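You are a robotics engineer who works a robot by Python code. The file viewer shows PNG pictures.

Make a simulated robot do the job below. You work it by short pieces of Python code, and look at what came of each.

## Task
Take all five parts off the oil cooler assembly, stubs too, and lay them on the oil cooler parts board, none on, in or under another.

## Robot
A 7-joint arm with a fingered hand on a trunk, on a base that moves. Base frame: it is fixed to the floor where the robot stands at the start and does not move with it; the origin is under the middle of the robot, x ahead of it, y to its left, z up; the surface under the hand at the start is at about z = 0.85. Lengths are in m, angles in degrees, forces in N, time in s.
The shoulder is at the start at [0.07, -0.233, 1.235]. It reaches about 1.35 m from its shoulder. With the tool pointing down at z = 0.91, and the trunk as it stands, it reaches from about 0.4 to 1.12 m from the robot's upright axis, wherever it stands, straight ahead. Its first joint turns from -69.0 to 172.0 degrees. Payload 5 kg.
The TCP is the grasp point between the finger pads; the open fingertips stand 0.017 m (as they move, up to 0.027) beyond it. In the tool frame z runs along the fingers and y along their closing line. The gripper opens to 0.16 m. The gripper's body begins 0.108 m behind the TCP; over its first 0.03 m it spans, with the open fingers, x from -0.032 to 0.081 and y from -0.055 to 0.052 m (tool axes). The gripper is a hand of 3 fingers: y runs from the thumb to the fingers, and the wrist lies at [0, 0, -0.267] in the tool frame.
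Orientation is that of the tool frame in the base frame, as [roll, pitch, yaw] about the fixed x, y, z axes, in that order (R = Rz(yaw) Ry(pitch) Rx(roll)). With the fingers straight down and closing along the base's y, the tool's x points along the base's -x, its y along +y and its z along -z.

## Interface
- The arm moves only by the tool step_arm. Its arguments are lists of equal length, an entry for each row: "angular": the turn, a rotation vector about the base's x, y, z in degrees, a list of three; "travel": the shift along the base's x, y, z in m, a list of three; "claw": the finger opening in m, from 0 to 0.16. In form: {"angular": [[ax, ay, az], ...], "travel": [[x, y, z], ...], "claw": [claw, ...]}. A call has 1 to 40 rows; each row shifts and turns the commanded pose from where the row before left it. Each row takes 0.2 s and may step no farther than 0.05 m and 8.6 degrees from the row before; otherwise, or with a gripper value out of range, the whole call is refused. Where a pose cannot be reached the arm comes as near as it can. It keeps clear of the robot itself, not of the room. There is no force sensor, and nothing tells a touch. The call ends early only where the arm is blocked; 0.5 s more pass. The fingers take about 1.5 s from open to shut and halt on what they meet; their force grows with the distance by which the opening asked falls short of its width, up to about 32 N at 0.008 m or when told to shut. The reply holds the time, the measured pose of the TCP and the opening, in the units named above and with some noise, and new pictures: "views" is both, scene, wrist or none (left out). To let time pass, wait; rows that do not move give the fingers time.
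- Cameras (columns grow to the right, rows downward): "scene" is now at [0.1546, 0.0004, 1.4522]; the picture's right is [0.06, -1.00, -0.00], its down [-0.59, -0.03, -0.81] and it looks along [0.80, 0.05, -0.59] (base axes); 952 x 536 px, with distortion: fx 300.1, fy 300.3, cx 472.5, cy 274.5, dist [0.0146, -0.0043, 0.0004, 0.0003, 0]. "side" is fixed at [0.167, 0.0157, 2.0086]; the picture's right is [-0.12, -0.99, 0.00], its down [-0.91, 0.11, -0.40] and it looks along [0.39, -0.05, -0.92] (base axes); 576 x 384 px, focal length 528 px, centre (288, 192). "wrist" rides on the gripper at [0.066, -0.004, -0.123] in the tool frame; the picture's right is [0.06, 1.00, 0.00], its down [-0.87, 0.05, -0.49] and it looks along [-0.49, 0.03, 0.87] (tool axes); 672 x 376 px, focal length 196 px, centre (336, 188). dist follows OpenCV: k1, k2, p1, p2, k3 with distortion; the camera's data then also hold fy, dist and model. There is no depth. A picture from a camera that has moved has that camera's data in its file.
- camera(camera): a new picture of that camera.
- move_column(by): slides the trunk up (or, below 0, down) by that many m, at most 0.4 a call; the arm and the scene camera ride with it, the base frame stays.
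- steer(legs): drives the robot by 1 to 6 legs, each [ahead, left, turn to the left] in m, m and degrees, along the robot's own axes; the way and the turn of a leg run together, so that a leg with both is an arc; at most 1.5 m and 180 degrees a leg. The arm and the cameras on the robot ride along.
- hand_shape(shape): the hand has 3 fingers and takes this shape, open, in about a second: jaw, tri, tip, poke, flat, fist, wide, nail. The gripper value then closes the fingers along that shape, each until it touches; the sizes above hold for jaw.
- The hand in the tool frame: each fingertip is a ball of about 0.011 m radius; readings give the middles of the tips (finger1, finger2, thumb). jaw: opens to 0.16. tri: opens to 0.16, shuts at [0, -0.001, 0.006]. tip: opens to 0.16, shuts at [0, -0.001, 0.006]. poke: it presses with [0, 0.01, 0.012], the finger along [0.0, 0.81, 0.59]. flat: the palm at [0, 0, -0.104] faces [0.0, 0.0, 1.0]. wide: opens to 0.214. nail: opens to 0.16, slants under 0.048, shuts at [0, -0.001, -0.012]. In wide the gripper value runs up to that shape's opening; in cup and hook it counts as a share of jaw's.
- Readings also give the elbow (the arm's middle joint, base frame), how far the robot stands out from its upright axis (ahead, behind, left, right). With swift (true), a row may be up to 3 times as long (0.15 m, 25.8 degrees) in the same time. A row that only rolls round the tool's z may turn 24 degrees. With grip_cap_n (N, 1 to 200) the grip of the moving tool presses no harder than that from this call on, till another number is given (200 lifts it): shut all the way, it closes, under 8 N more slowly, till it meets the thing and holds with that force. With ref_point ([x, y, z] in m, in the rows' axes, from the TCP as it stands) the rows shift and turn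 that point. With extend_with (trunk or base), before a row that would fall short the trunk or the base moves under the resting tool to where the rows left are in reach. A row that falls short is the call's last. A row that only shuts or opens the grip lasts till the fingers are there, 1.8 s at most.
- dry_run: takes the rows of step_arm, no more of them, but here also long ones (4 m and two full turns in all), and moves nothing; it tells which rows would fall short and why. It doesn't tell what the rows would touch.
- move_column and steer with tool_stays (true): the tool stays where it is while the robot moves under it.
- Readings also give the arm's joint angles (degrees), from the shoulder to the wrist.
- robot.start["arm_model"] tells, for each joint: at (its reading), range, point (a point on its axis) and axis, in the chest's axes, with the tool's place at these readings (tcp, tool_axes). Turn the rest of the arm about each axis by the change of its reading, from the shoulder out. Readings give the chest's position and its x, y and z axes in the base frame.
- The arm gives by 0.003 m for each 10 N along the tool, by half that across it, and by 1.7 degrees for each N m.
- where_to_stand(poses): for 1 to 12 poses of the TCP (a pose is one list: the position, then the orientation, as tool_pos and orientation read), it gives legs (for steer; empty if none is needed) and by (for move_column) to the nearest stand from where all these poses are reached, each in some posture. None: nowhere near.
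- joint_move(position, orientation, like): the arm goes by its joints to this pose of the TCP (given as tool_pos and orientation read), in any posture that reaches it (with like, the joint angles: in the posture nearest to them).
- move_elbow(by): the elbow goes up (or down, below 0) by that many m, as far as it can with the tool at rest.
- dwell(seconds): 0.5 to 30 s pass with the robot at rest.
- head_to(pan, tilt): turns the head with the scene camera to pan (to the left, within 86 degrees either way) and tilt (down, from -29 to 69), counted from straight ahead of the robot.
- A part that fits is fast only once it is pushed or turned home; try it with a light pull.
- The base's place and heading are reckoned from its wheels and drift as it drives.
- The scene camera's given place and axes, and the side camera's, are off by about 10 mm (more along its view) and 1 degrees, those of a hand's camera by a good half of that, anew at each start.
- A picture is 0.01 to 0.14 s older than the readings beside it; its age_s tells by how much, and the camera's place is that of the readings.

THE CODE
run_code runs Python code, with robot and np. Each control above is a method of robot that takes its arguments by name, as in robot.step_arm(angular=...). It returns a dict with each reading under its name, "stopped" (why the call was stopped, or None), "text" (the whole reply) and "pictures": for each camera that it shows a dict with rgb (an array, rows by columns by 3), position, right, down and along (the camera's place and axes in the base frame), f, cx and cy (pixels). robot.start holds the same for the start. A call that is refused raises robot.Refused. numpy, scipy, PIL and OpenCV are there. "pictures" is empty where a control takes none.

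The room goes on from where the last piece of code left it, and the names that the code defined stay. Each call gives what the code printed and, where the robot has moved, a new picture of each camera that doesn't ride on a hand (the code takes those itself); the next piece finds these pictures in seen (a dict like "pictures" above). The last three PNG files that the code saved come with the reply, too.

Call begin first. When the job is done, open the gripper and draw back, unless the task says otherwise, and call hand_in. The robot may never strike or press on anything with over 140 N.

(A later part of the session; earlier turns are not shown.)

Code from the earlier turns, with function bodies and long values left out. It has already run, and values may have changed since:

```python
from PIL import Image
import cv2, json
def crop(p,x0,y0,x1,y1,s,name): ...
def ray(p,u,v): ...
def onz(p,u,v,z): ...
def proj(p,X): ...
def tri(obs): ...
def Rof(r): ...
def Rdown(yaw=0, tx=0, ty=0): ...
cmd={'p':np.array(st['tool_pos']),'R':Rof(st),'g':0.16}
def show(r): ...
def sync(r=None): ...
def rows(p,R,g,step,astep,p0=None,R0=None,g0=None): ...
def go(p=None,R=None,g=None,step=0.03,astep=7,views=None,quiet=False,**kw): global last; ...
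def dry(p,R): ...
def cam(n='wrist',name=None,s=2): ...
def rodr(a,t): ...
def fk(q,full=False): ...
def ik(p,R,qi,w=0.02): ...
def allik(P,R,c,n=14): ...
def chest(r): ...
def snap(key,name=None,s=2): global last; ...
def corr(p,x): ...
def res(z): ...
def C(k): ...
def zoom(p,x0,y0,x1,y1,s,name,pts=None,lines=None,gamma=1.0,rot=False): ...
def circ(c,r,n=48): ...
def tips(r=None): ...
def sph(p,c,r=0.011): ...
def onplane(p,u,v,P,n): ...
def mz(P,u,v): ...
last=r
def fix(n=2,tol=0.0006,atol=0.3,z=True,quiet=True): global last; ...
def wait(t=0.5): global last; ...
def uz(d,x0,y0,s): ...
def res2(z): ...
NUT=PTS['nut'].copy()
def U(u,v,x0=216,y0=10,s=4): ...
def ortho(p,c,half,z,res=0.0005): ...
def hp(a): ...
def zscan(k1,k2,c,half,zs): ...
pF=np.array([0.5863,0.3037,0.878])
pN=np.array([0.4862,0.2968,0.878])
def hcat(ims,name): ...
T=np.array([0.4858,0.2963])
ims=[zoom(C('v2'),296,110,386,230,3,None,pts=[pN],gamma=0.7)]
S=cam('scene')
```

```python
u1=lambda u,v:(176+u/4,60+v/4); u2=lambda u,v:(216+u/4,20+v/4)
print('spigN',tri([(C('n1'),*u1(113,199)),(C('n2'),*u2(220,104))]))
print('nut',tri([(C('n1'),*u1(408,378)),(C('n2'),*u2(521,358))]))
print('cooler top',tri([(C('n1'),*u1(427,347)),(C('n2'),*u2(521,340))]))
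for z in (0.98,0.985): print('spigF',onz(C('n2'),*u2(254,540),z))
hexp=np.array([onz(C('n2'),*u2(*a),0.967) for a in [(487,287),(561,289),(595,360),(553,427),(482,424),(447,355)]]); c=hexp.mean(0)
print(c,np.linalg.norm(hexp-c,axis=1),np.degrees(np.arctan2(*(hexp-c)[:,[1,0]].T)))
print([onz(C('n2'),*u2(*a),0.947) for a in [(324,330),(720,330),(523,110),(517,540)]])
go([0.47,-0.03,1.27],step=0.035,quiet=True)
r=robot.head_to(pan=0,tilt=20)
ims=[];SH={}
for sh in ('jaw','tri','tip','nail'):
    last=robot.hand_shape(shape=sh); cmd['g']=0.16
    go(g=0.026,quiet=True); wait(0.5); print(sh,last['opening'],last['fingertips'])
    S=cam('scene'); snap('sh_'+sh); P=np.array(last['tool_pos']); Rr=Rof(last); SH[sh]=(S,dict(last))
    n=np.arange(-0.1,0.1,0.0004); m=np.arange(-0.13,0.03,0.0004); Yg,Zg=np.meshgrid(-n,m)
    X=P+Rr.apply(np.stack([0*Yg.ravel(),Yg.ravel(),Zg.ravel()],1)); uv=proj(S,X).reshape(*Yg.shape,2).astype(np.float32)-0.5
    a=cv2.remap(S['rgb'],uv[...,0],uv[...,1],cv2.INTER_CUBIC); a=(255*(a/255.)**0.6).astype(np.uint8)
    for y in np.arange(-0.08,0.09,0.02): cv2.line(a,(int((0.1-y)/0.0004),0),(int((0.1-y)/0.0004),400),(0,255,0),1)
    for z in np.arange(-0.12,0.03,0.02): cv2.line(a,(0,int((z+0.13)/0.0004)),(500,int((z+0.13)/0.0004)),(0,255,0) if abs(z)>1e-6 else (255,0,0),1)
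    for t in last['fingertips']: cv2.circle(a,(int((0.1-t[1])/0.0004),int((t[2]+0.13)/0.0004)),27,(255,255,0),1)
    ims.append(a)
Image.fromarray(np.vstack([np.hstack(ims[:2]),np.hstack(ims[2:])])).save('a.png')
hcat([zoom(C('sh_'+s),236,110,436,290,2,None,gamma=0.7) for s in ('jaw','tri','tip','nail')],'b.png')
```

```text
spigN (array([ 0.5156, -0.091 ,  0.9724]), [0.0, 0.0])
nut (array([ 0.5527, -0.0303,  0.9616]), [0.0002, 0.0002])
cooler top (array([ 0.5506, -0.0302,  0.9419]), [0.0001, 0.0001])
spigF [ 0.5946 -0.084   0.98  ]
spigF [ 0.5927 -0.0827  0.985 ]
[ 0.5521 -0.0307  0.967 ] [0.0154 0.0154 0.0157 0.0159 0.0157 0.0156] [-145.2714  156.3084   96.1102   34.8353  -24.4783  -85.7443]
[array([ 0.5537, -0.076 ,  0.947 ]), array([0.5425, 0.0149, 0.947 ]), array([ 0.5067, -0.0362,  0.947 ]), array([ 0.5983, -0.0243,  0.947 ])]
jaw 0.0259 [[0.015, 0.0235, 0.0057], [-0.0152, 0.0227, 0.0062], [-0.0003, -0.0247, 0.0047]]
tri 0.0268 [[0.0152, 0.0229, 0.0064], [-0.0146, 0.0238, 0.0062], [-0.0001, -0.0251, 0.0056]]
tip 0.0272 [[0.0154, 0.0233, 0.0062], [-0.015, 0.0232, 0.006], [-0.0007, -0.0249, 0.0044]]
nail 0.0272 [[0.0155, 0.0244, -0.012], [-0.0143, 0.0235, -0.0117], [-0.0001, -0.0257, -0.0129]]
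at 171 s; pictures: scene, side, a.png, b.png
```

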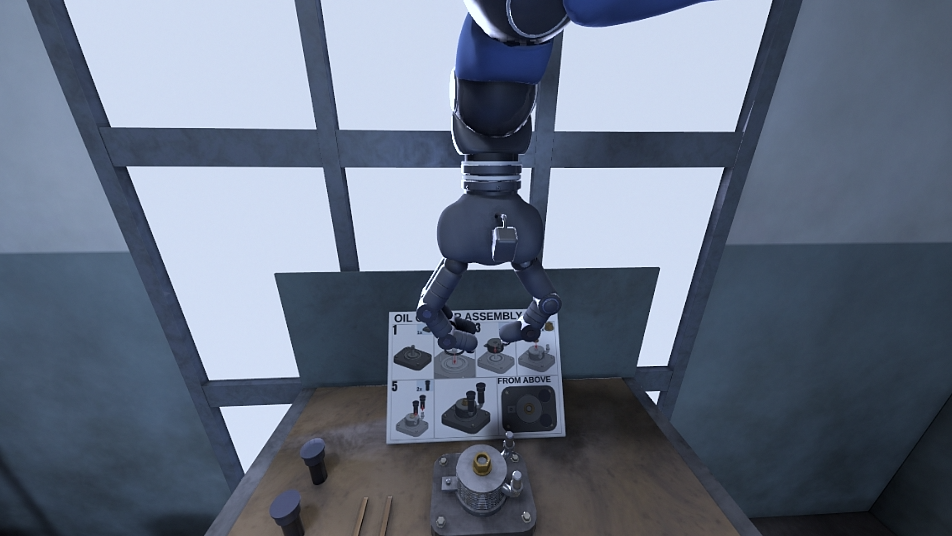

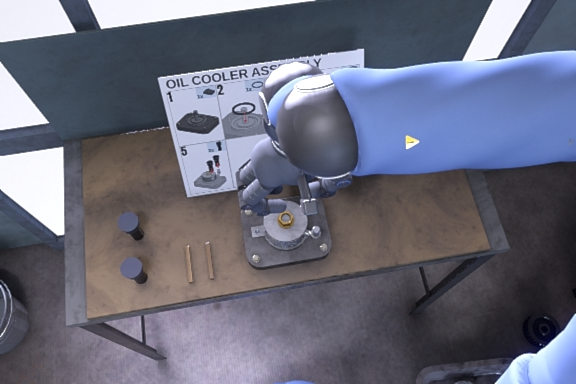

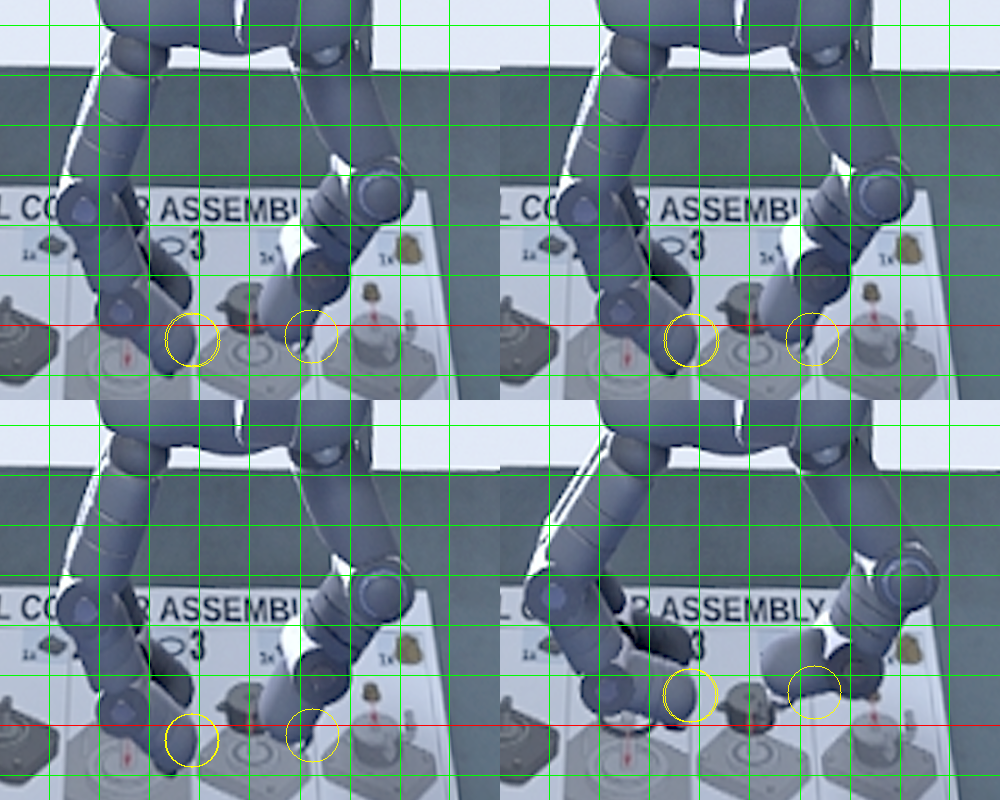

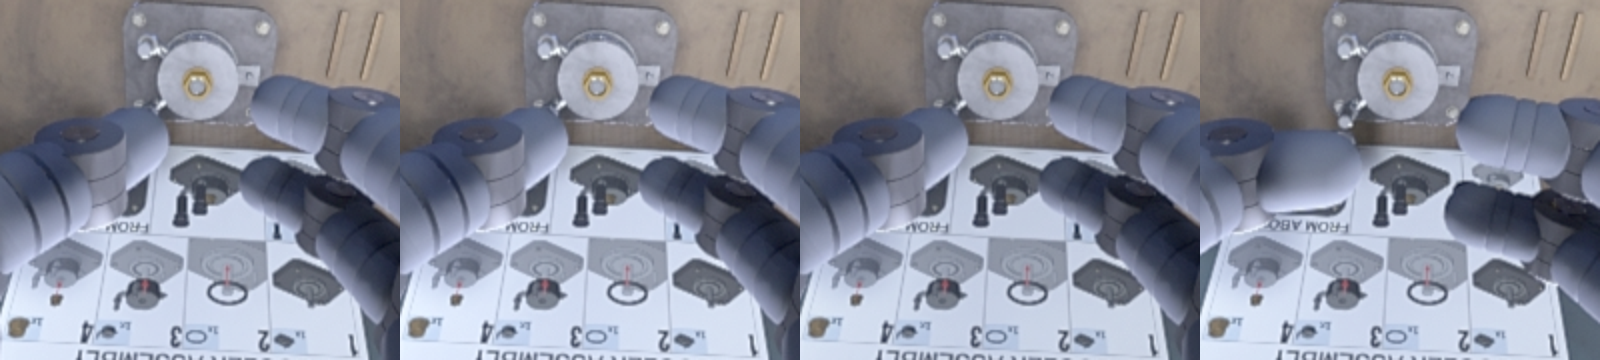

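```python
last=robot.hand_shape(shape='jaw'); cmd['g']=0.16
r=robot.head_to(pan=-3,tilt=45)
NC=np.array([0.5513,-0.030])
def npos(yaw,z,off=0.0015):
    a=np.radians(90+yaw); return np.r_[NC-off*np.array([np.cos(a),np.sin(a)]),z]
go(npos(-25,1.03),Rdown(-25),g=0.045,step=0.035)
go(npos(-25,0.99),step=0.015,quiet=True); wait(0.5); snap('n3')
go(npos(-25,0.966),step=0.008); wait(0.5); snap('n4')
NT=np.r_[NC,0.966]
hcat([zoom(C(k),256,100,426,270,4,None,pts=[NT],lines=[circ(NT,0.0156)],gamma=0.8) for k in('n3','n4')],'a.png')
S=cam('scene'); zoom(S,400,220,550,350,7,'b.png',gamma=0.7)
```

```text
t 175.9 pos [0.5491, -0.0313, 1.0297] ori [-179.8, -0.1, 155.2] open 0.0439 J [128.2, 23.7, -113.2, 129.3, -63.3, 22.9, 128.7] stop None
t 178.6 pos [0.5495, -0.0304, 0.9676] ori [-179.8, -0.1, 155.2] open 0.0441 J [123.1, 22.6, -115.7, 129.8, -62.0, 16.1, 129.2] stop None
at 179 s; pictures: scene, side, a.png, b.png
```

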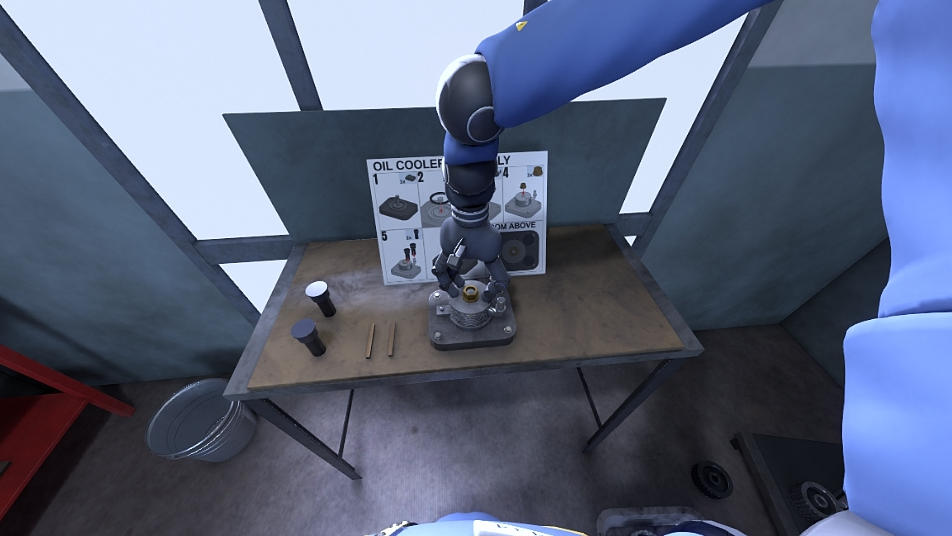

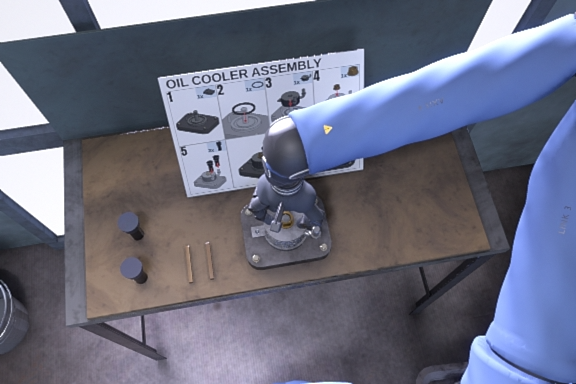

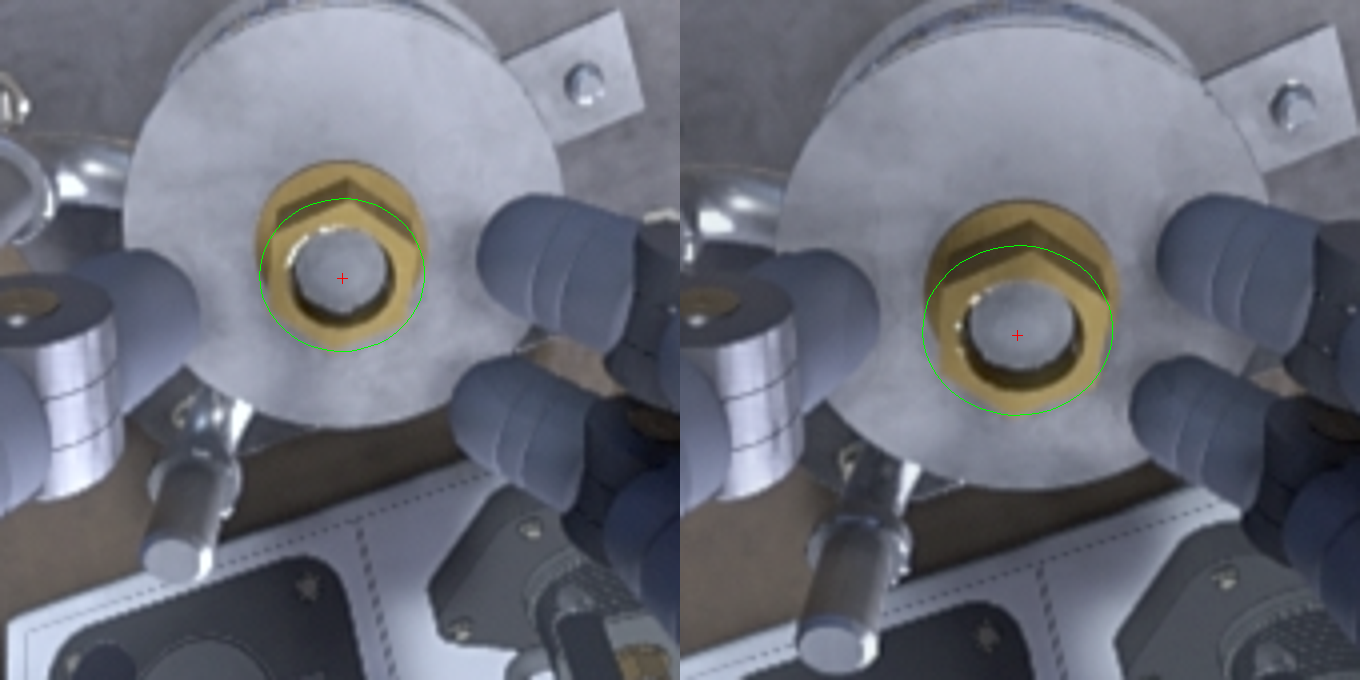

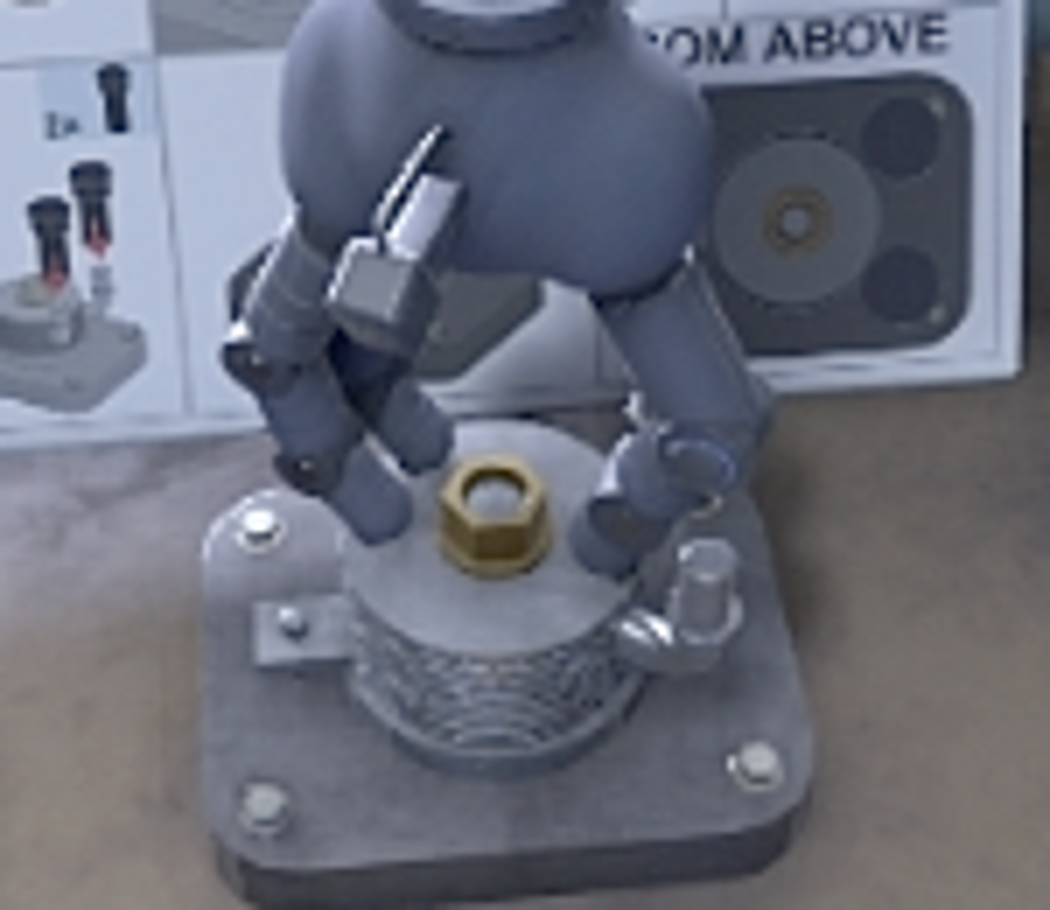

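```python
yaw=-25; zn=0.964
def turn(y1,z1=None,dstep=8,off=0.0015):
    global yaw,last,zn
    z1=zn if z1 is None else z1
    n=int(np.ceil(abs(y1-yaw)/dstep)); A=[];T=[];p0=cmd['p'].copy(); z0=p0[2]
    for i in range(1,n+1):
        p=npos(yaw+(y1-yaw)*i/n,z0+(z1-z0)*i/n,off); T.append([float(x) for x in p-p0]); p0=p; A.append([0,0,float((y1-yaw)/n)])
    last=robot.step_arm(angular=A,travel=T,claw=[float(cmd['g'])]*n)
    if last['stopped']: print('STOPPED',last['text']); raise RuntimeError('stopped')
    yaw=y1; zn=z1; cmd['p']=p0; cmd['R']=Rdown(yaw)
def nv(s=3,key='w',**k):
    snap(key); return zoom(C(key),276,120,406,250,s,None,gamma=0.8,**k)
go(npos(-25,zn),quiet=True)
go(g=0.0); print(last['fingertips']); ims=[nv()]
turn(-5,dstep=4); show(last); print(last['fingertips']); ims.append(nv())
turn(15,dstep=4); show(last); print(last['fingertips']); ims.append(nv())
hcat(ims,'a.png')
```

```text
t 180.3 pos [0.5505, -0.0309, 0.9671] ori [179.9, -0.2, 155.1] open 0.034 J [123.0, 22.8, -115.6, 129.9, -61.9, 15.8, 129.1] stop None
[[0.0149, 0.0272, 0.0053], [-0.0149, 0.0271, 0.0064], [-0.0004, -0.0275, 0.0039]]
t 181.7 pos [0.551, -0.0314, 0.9668] ori [179.7, -0.4, 174.7] open 0.0213 J [123.3, 22.7, -116.5, 129.7, -60.9, 16.0, 109.2] stop None
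[[0.0147, 0.0197, 0.0059], [-0.015, 0.0193, 0.0061], [-0.0002, -0.0208, 0.0044]]
t 183.0 pos [0.5528, -0.032, 0.9671] ori [179.7, -0.4, -165.0] open 0.0208 J [124.4, 22.1, -118.0, 129.6, -59.5, 16.4, 89.0] stop None
[[0.0147, 0.0197, 0.0059], [-0.015, 0.0193, 0.0061], [-0.0002, -0.0208, 0.0044]]
at 183 s; pictures: scene, side, a.png
```

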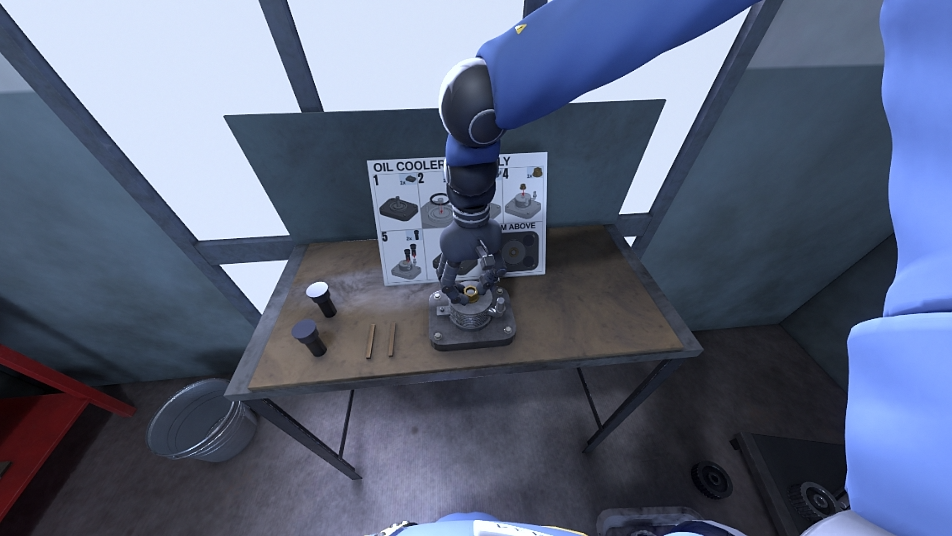

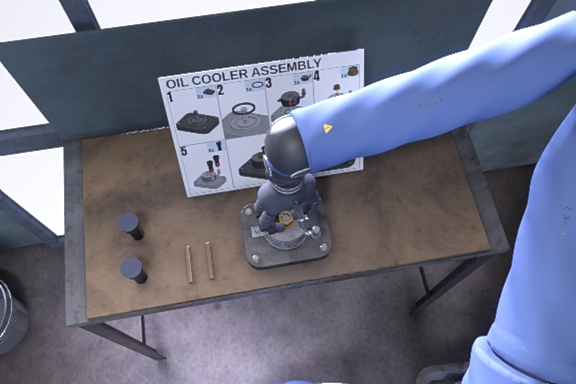

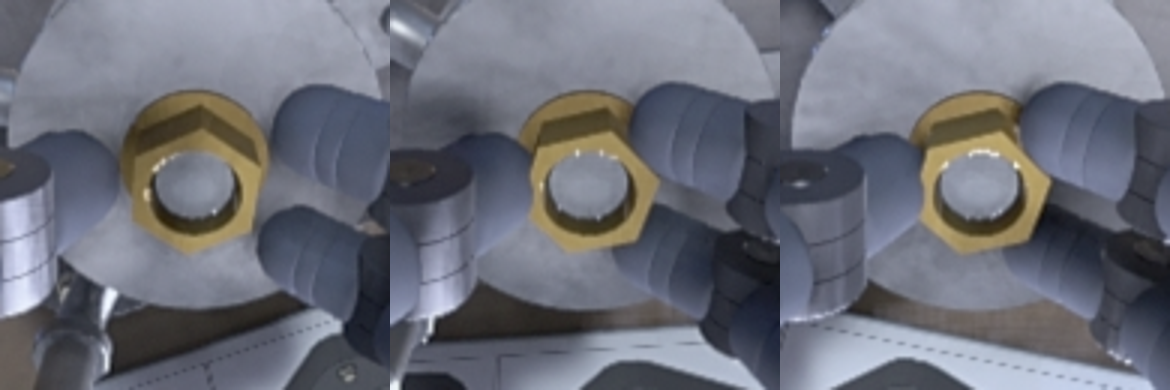

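```python
ims=[];SS=[]
for y in (60,105,135,165,190):
    turn(y,0.9665); show(last); print(last['fingertips']); ims.append(nv())
    SS.append(zoom(cam('scene'),420,240,530,340,3.5,None,gamma=0.7))
hcat(ims,'a.png'); hcat(SS,'b.png')
```

```text
t 184.5 pos [0.5525, -0.0301, 0.9667] ori [179.5, -0.1, -119.8] open 0.0207 J [126.2, 21.2, -120.0, 129.6, -57.0, 16.9, 44.1] stop None
[[0.0147, 0.0197, 0.0059], [-0.0148, 0.0208, 0.0067], [-0.0004, -0.0204, 0.0037]]
t 186.1 pos [0.5524, -0.0292, 0.9671] ori [179.6, -0.2, -74.6] open 0.0206 J [127.9, 19.8, -121.9, 129.5, -55.0, 17.4, -0.6] stop None
[[0.0147, 0.0197, 0.0059], [-0.0148, 0.0208, 0.0067], [-0.0004, -0.0204, 0.0037]]
t 187.2 pos [0.5506, -0.0286, 0.9662] ori [179.5, -0.2, -44.7] open 0.0206 J [128.8, 19.0, -123.0, 129.6, -53.7, 17.4, -30.0] stop None
[[0.0147, 0.0197, 0.0059], [-0.0148, 0.0208, 0.0067], [-0.0004, -0.0204, 0.0037]]
t 188.3 pos [0.5512, -0.0286, 0.9668] ori [179.6, -0.2, -14.6] open 0.0206 J [130.1, 18.2, -124.5, 130.0, -51.8, 17.1, -59.6] stop None
[[0.0147, 0.0197, 0.0059], [-0.0148, 0.0208, 0.0067], [-0.0004, -0.0204, 0.0037]]
t 189.4 pos [0.5498, -0.0282, 0.9664] ori [179.7, 0.0, 10.3] open 0.0206 J [130.9, 17.9, -125.4, 130.1, -50.6, 17.3, -84.3] stop None
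[[0.0147, 0.0197, 0.0059], [-0.0148, 0.0208, 0.0067], [-0.0004, -0.0204, 0.0037]]
at 189 s; pictures: scene, side, a.png, b.png
```

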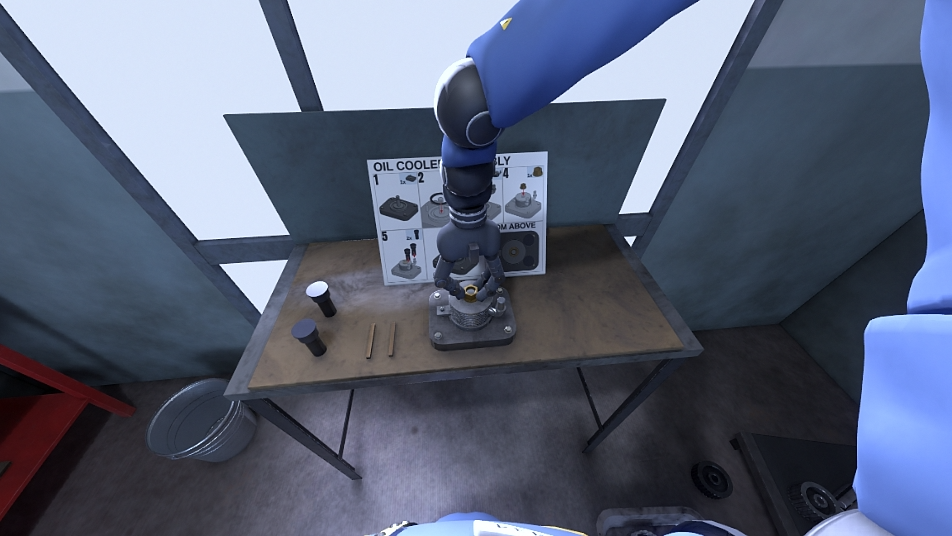

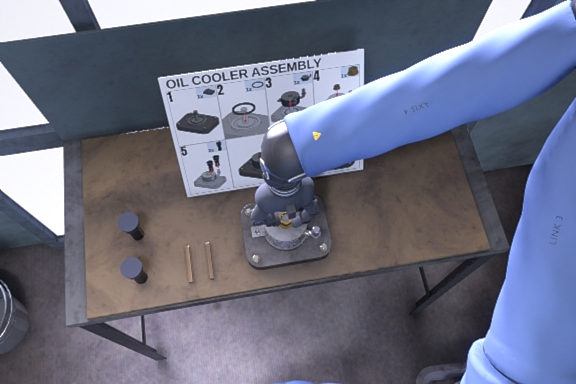

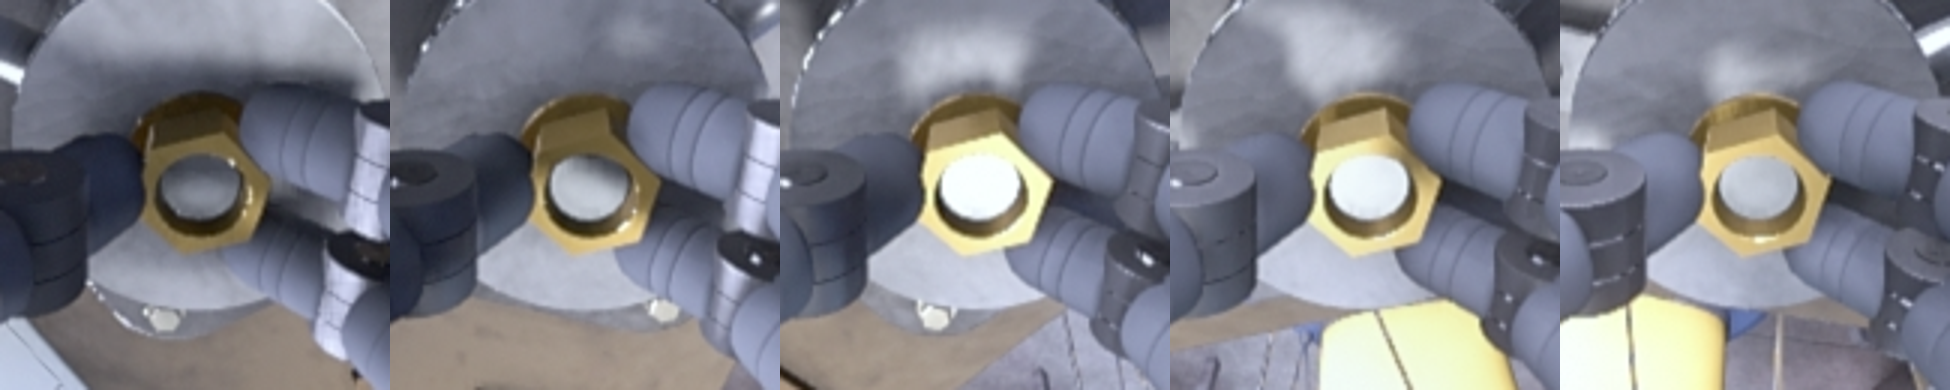

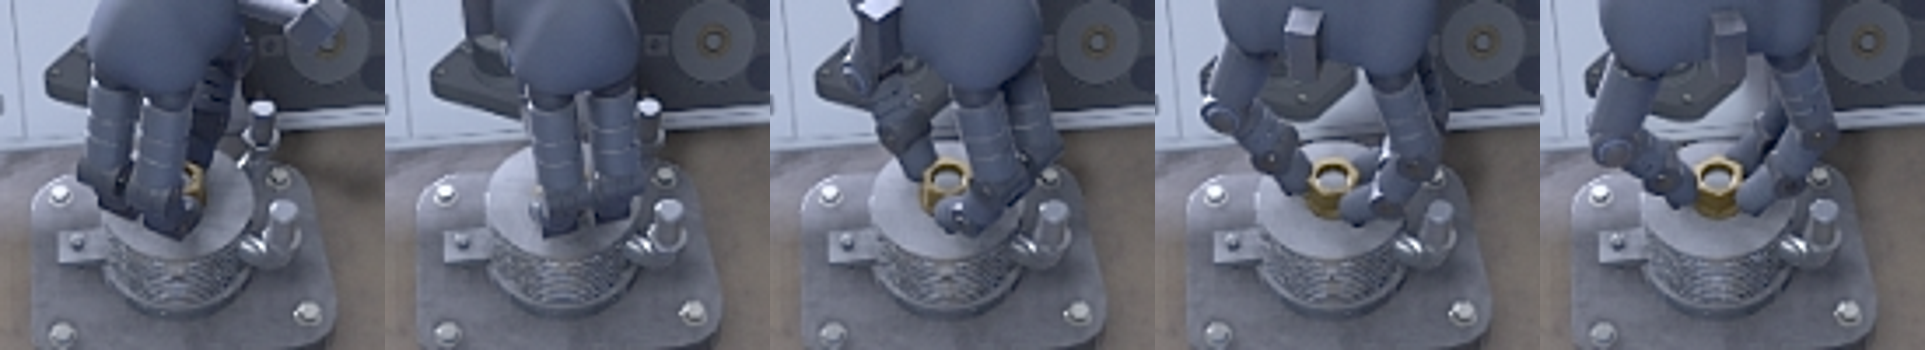

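```python
def grip(g,n=0):
    global last
    cmd['g']=g
    last=robot.step_arm(angular=[[0,0,0]]*(1+n),travel=[[0,0,0]]*(1+n),claw=[float(g)]*(1+n)); return last
def dz(d,n=2):
    global last
    last=robot.step_arm(angular=[[0,0,0]]*n,travel=[[0,0,float(d/n)]]*n,claw=[float(cmd['g'])]*n); cmd['p']=cmd['p']+[0,0,d]
    if last['stopped']: print(last['text'])
def pull(d=0.004):
    a=nv(); z0=last['tool_pos'][2]; dz(d); wait(0.5); b=nv(); z1=last['tool_pos'][2]; ft=last['fingertips']; dz(-d); print('pull: z',z0,z1,'rise',round(z1-z0,4),ft); return [a,b]
turn(250,0.967); show(last); total=255
ims=pull(); hcat(ims,'a.png')
```

```text
t 191.5 pos [0.5483, -0.0294, 0.9669] ori [179.8, -0.2, 70.2] open 0.0205 J [133.2, 16.8, -128.2, 130.7, -47.0, 17.2, -143.8] stop None
pull: z 0.9669 0.9673 rise 0.0004 [[0.0152, 0.0191, 0.0062], [-0.0149, 0.0183, 0.0058], [0.0001, -0.0206, 0.0033]]
at 193 s; pictures: scene, side, a.png
```

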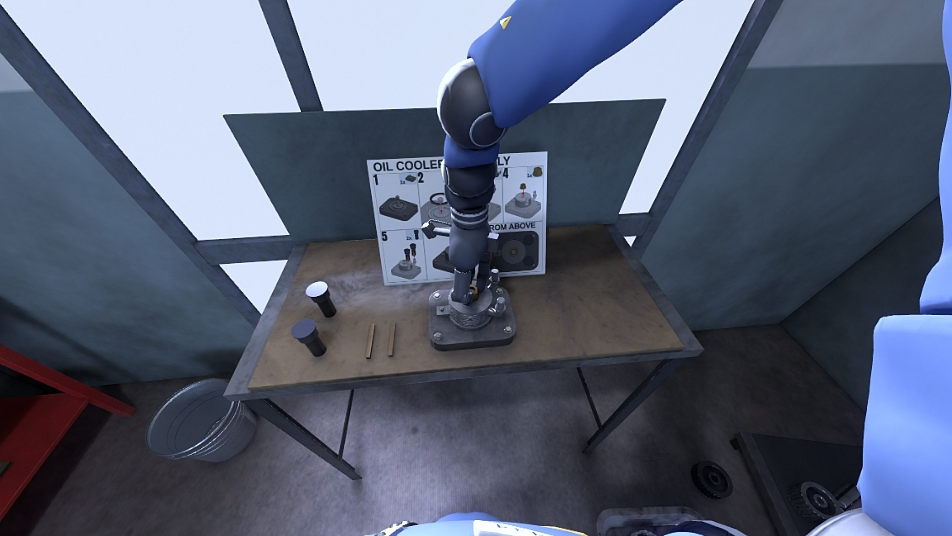

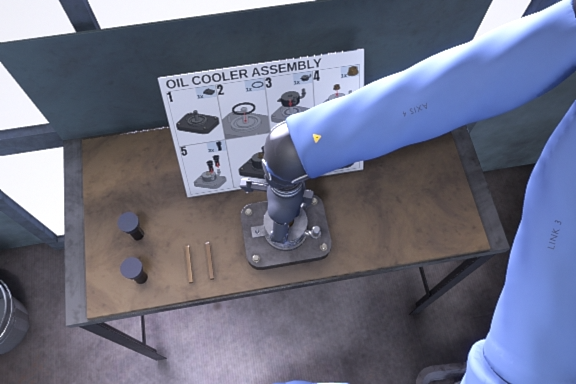

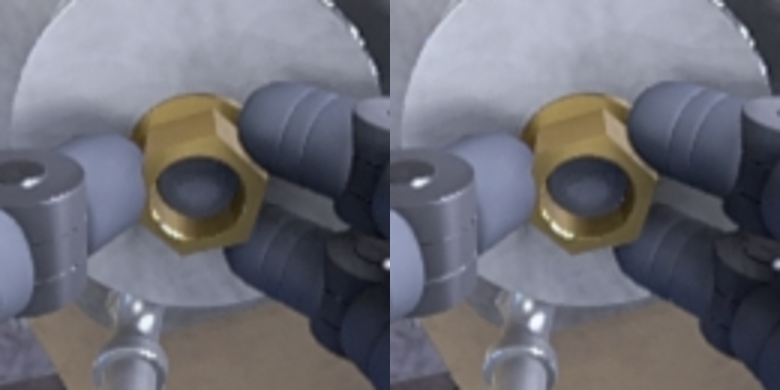

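```python
def stroke(y0,y1,zg,rise):
    global total,zn
    grip(0.042); dz(0.02,3)
    turn(y0,cmd['p'][2],dstep=8.5); show(last)
    dz(zg-cmd['p'][2],4); zn=zg; ims=[nv()]
    grip(0.0); wait(0.5); show(last); ims.append(nv())
    ym=(y0+y1)/2
    turn(ym,zg+rise/2); show(last); ims.append(nv())
    turn(y1,zg+rise); show(last); total+=y1-y0
    return ims+pull()
hcat(stroke(-50,250,0.967,0.002),'a.png'); print(total)
```

```text
t 203.7 pos [0.5489, -0.0298, 0.987] ori [-180.0, -0.3, 130.0] open 0.0441 J [124.2, 23.3, -114.3, 129.9, -62.6, 17.9, 154.2] stop None
t 206.8 pos [0.5483, -0.0303, 0.9678] ori [179.7, -0.5, 130.1] open 0.0206 J [122.4, 23.3, -115.0, 130.3, -62.2, 15.4, 154.2] stop None
t 210.9 pos [0.5516, -0.0304, 0.9684] ori [179.7, -0.1, -79.9] open 0.0197 J [127.7, 20.2, -121.4, 129.8, -55.6, 17.1, 4.8] stop None
t 215.1 pos [0.5492, -0.0295, 0.9688] ori [179.8, -0.4, 70.0] open 0.0197 J [133.7, 16.6, -128.6, 130.8, -46.4, 17.3, -143.4] stop None
pull: z 0.9688 0.9699 rise 0.0011 [[0.0152, 0.0191, 0.0051], [-0.0158, 0.0199, 0.0059], [0.0, -0.0204, 0.0041]]
555
at 217 s; pictures: scene, side, a.png
```

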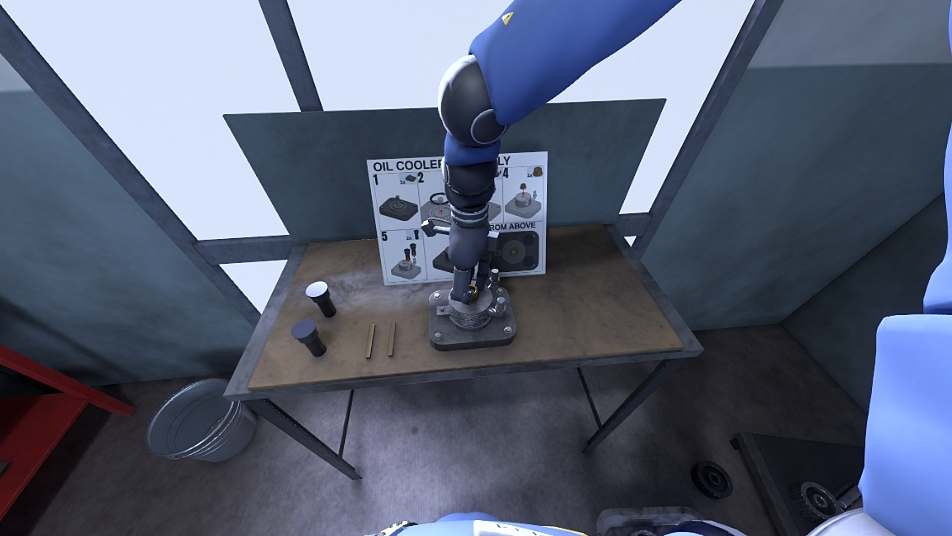

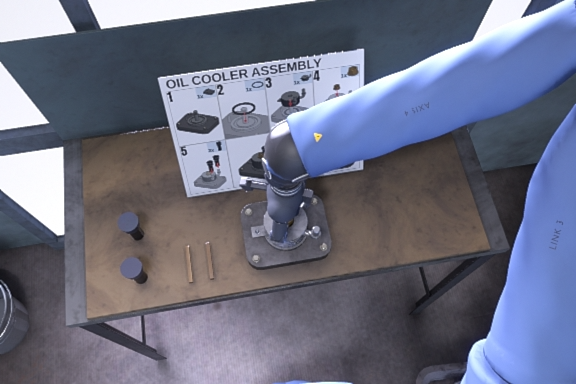

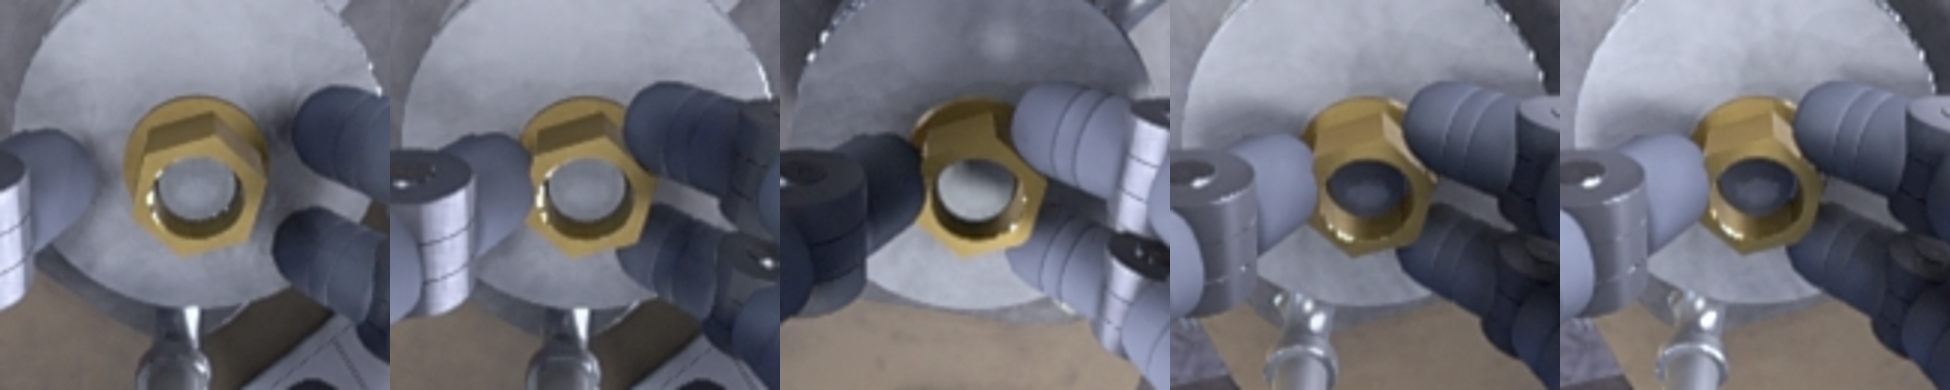

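```python
def pull(d=0.004):
    global lastrise
    a=nv(); z0=last['tool_pos'][2]; dz(d); wait(0.5); b=nv(); z1=last['tool_pos'][2]; ft=last['fingertips']; dz(-d); lastrise=z1-z0; print('pull: z',z0,z1,'rise',round(z1-z0,4),ft); return [a,b]
for i,nm in enumerate(['a.png','b.png']):
    hcat(stroke(-50,250,zn-0.0005,0.0018),nm); print(total)
    if lastrise>0.0024: break
```

```text
t 226.8 pos [0.5507, -0.0318, 0.9938] ori [-179.9, -0.3, 130.1] open 0.0427 J [124.4, 23.6, -113.8, 129.9, -63.2, 18.4, 153.9] stop None
t 229.8 pos [0.5484, -0.0316, 0.9711] ori [179.7, -0.3, 130.3] open 0.0175 J [122.8, 23.1, -115.0, 130.1, -62.2, 15.9, 154.1] stop None
t 234.0 pos [0.5511, -0.0302, 0.9711] ori [179.6, 0.0, -79.7] open 0.0173 J [128.3, 20.0, -121.9, 129.6, -54.9, 17.7, 4.6] stop None
t 238.3 pos [0.5483, -0.0286, 0.9729] ori [179.8, -0.4, 70.3] open 0.0175 J [134.0, 16.7, -128.7, 130.6, -46.1, 17.8, -143.8] stop None
pull: z 0.9729 0.9733 rise 0.0004 [[0.0152, 0.0184, 0.0064], [-0.0148, 0.02, 0.0072], [-0.0008, -0.0208, 0.005]]
855
t 249.6 pos [0.549, -0.0302, 0.9932] ori [179.8, -0.2, 129.8] open 0.0403 J [124.3, 23.6, -113.7, 129.9, -63.0, 18.3, 154.3] stop None
t 252.5 pos [0.5494, -0.0301, 0.9715] ori [179.7, -0.4, 130.0] open 0.0185 J [122.8, 23.1, -115.1, 130.2, -62.0, 15.7, 154.3] stop None
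t 256.8 pos [0.551, -0.0309, 0.9726] ori [179.5, -0.2, -79.8] open 0.0181 J [128.0, 20.1, -121.5, 129.6, -55.4, 17.7, 4.6] stop None
t 260.9 pos [0.5482, -0.0294, 0.9724] ori [179.6, -0.5, 70.1] open 0.0182 J [134.0, 16.5, -128.7, 130.8, -46.2, 17.3, -143.4] stop None
pull: z 0.9724 0.9729 rise 0.0005 [[0.0142, 0.018, 0.0052], [-0.0146, 0.0183, 0.0055], [0.0001, -0.0207, 0.0043]]
1155
at 263 s; pictures: scene, side, a.png, b.png
```

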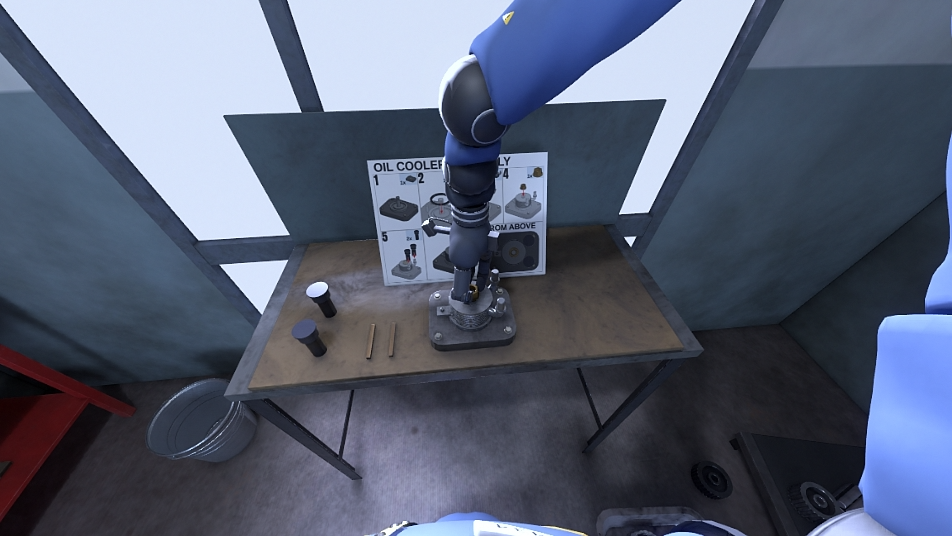

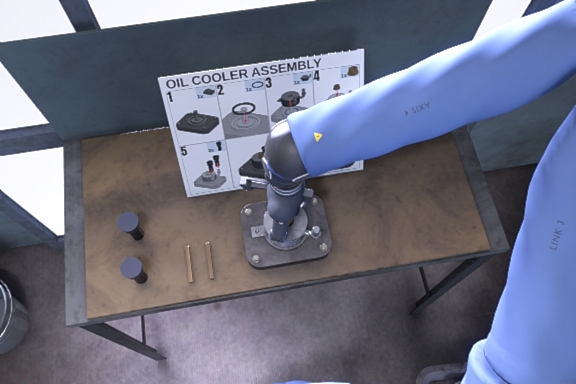

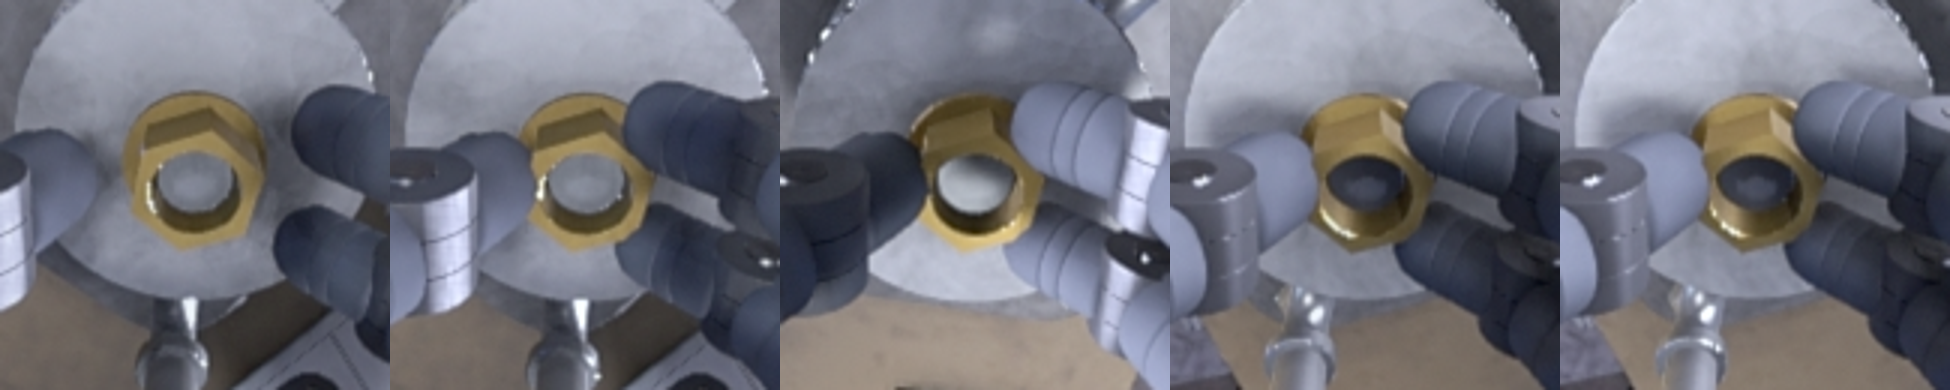

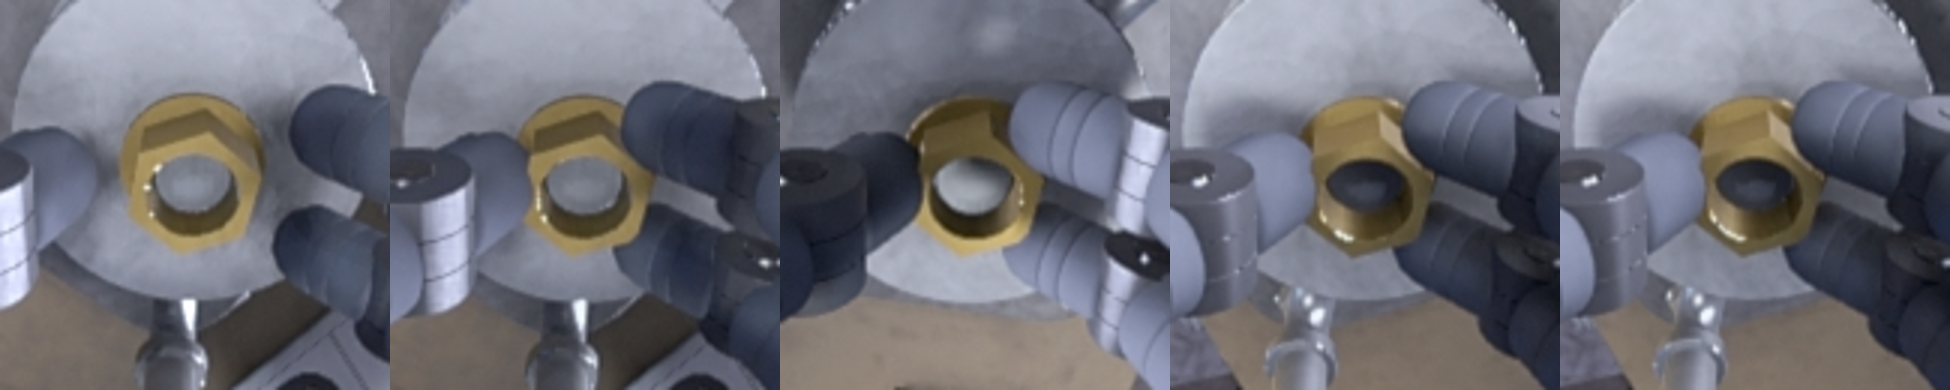

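```python
for i,nm in enumerate(['a.png','b.png','c.png']):
    hcat(stroke(-50,250,zn-0.0005,0.0017),nm); print(total)
    if lastrise>0.0020: break
```

```text
t 272.4 pos [0.5502, -0.0319, 0.9922] ori [-179.8, -0.3, 129.8] open 0.041 J [124.4, 23.5, -114.1, 129.7, -62.9, 18.5, 154.1] stop None
t 275.3 pos [0.5497, -0.031, 0.9719] ori [179.9, -0.4, 129.8] open 0.0184 J [122.5, 23.3, -114.7, 129.9, -62.5, 16.0, 154.1] stop None
t 279.5 pos [0.5516, -0.0283, 0.9717] ori [179.2, -0.3, -79.9] open 0.0186 J [128.0, 19.9, -121.6, 129.4, -55.3, 18.0, 4.7] stop None
t 283.6 pos [0.5477, -0.0308, 0.9706] ori [-179.8, -0.2, 70.0] open 0.0195 J [133.8, 16.7, -128.6, 130.5, -46.5, 17.9, -143.6] stop None
pull: z 0.9706 0.9743 rise 0.0037 [[0.0149, 0.0189, 0.0066], [-0.0153, 0.0176, 0.0057], [0.0004, -0.0196, 0.0035]]
1455
at 286 s; pictures: scene, side, a.png
```

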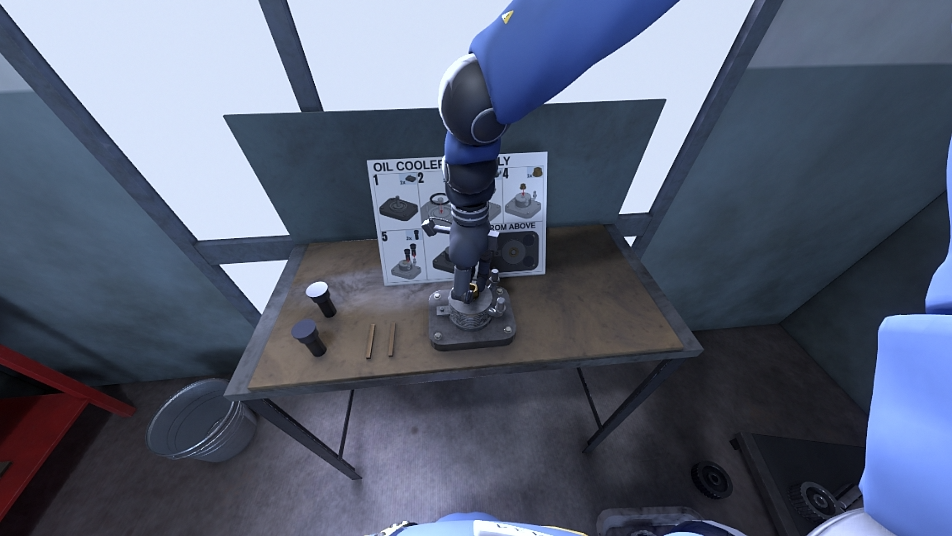

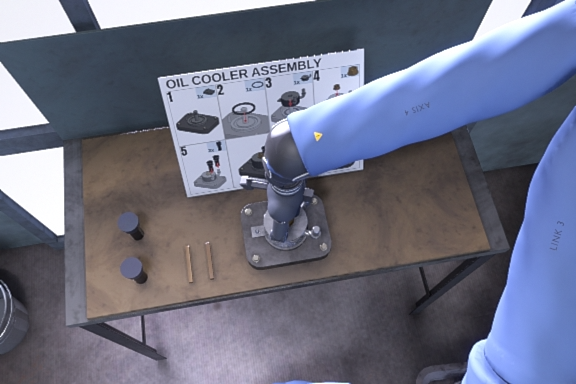

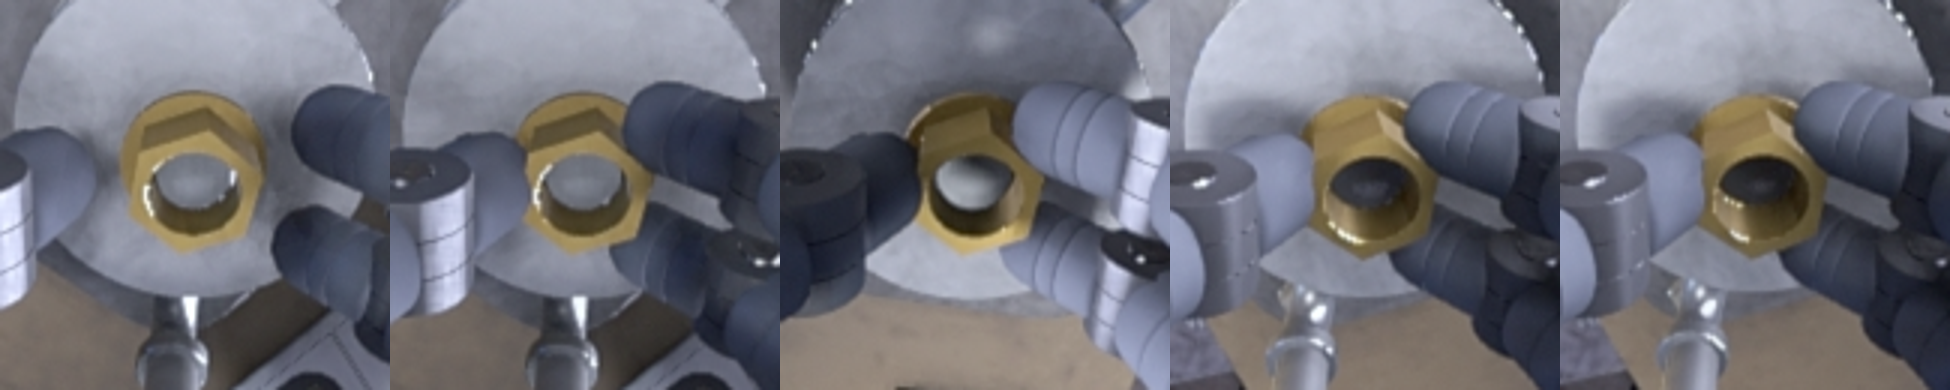

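```python
ims=[]
for d in (0.005,0.005,0.008):
    dz(d,3); print(cmd['p'][2],last['tool_pos'],last['opening']); ims.append(nv())
    if cmd['p'][2]-last['tool_pos'][2]>0.0035: break
else:
    dz(0.04,5); show(last); ims.append(nv())
hcat(ims,'a.png'); zoom(cam('scene'),400,200,550,350,6,'b.png',gamma=0.7)
```

```text
0.9778000000000002 [0.5497, -0.031, 0.9751] 0.0188
0.9828000000000002 [0.5486, -0.0296, 0.9808] 0.0188
0.9908000000000002 [0.5477, -0.0293, 0.9895] 0.0186
t 289.7 pos [0.5501, -0.0301, 1.0294] ori [-180.0, -0.4, 69.8] open 0.0186 J [138.8, 18.3, -126.4, 130.0, -47.5, 24.5, -143.8] stop None
at 290 s; pictures: scene, side, a.png, b.png
```

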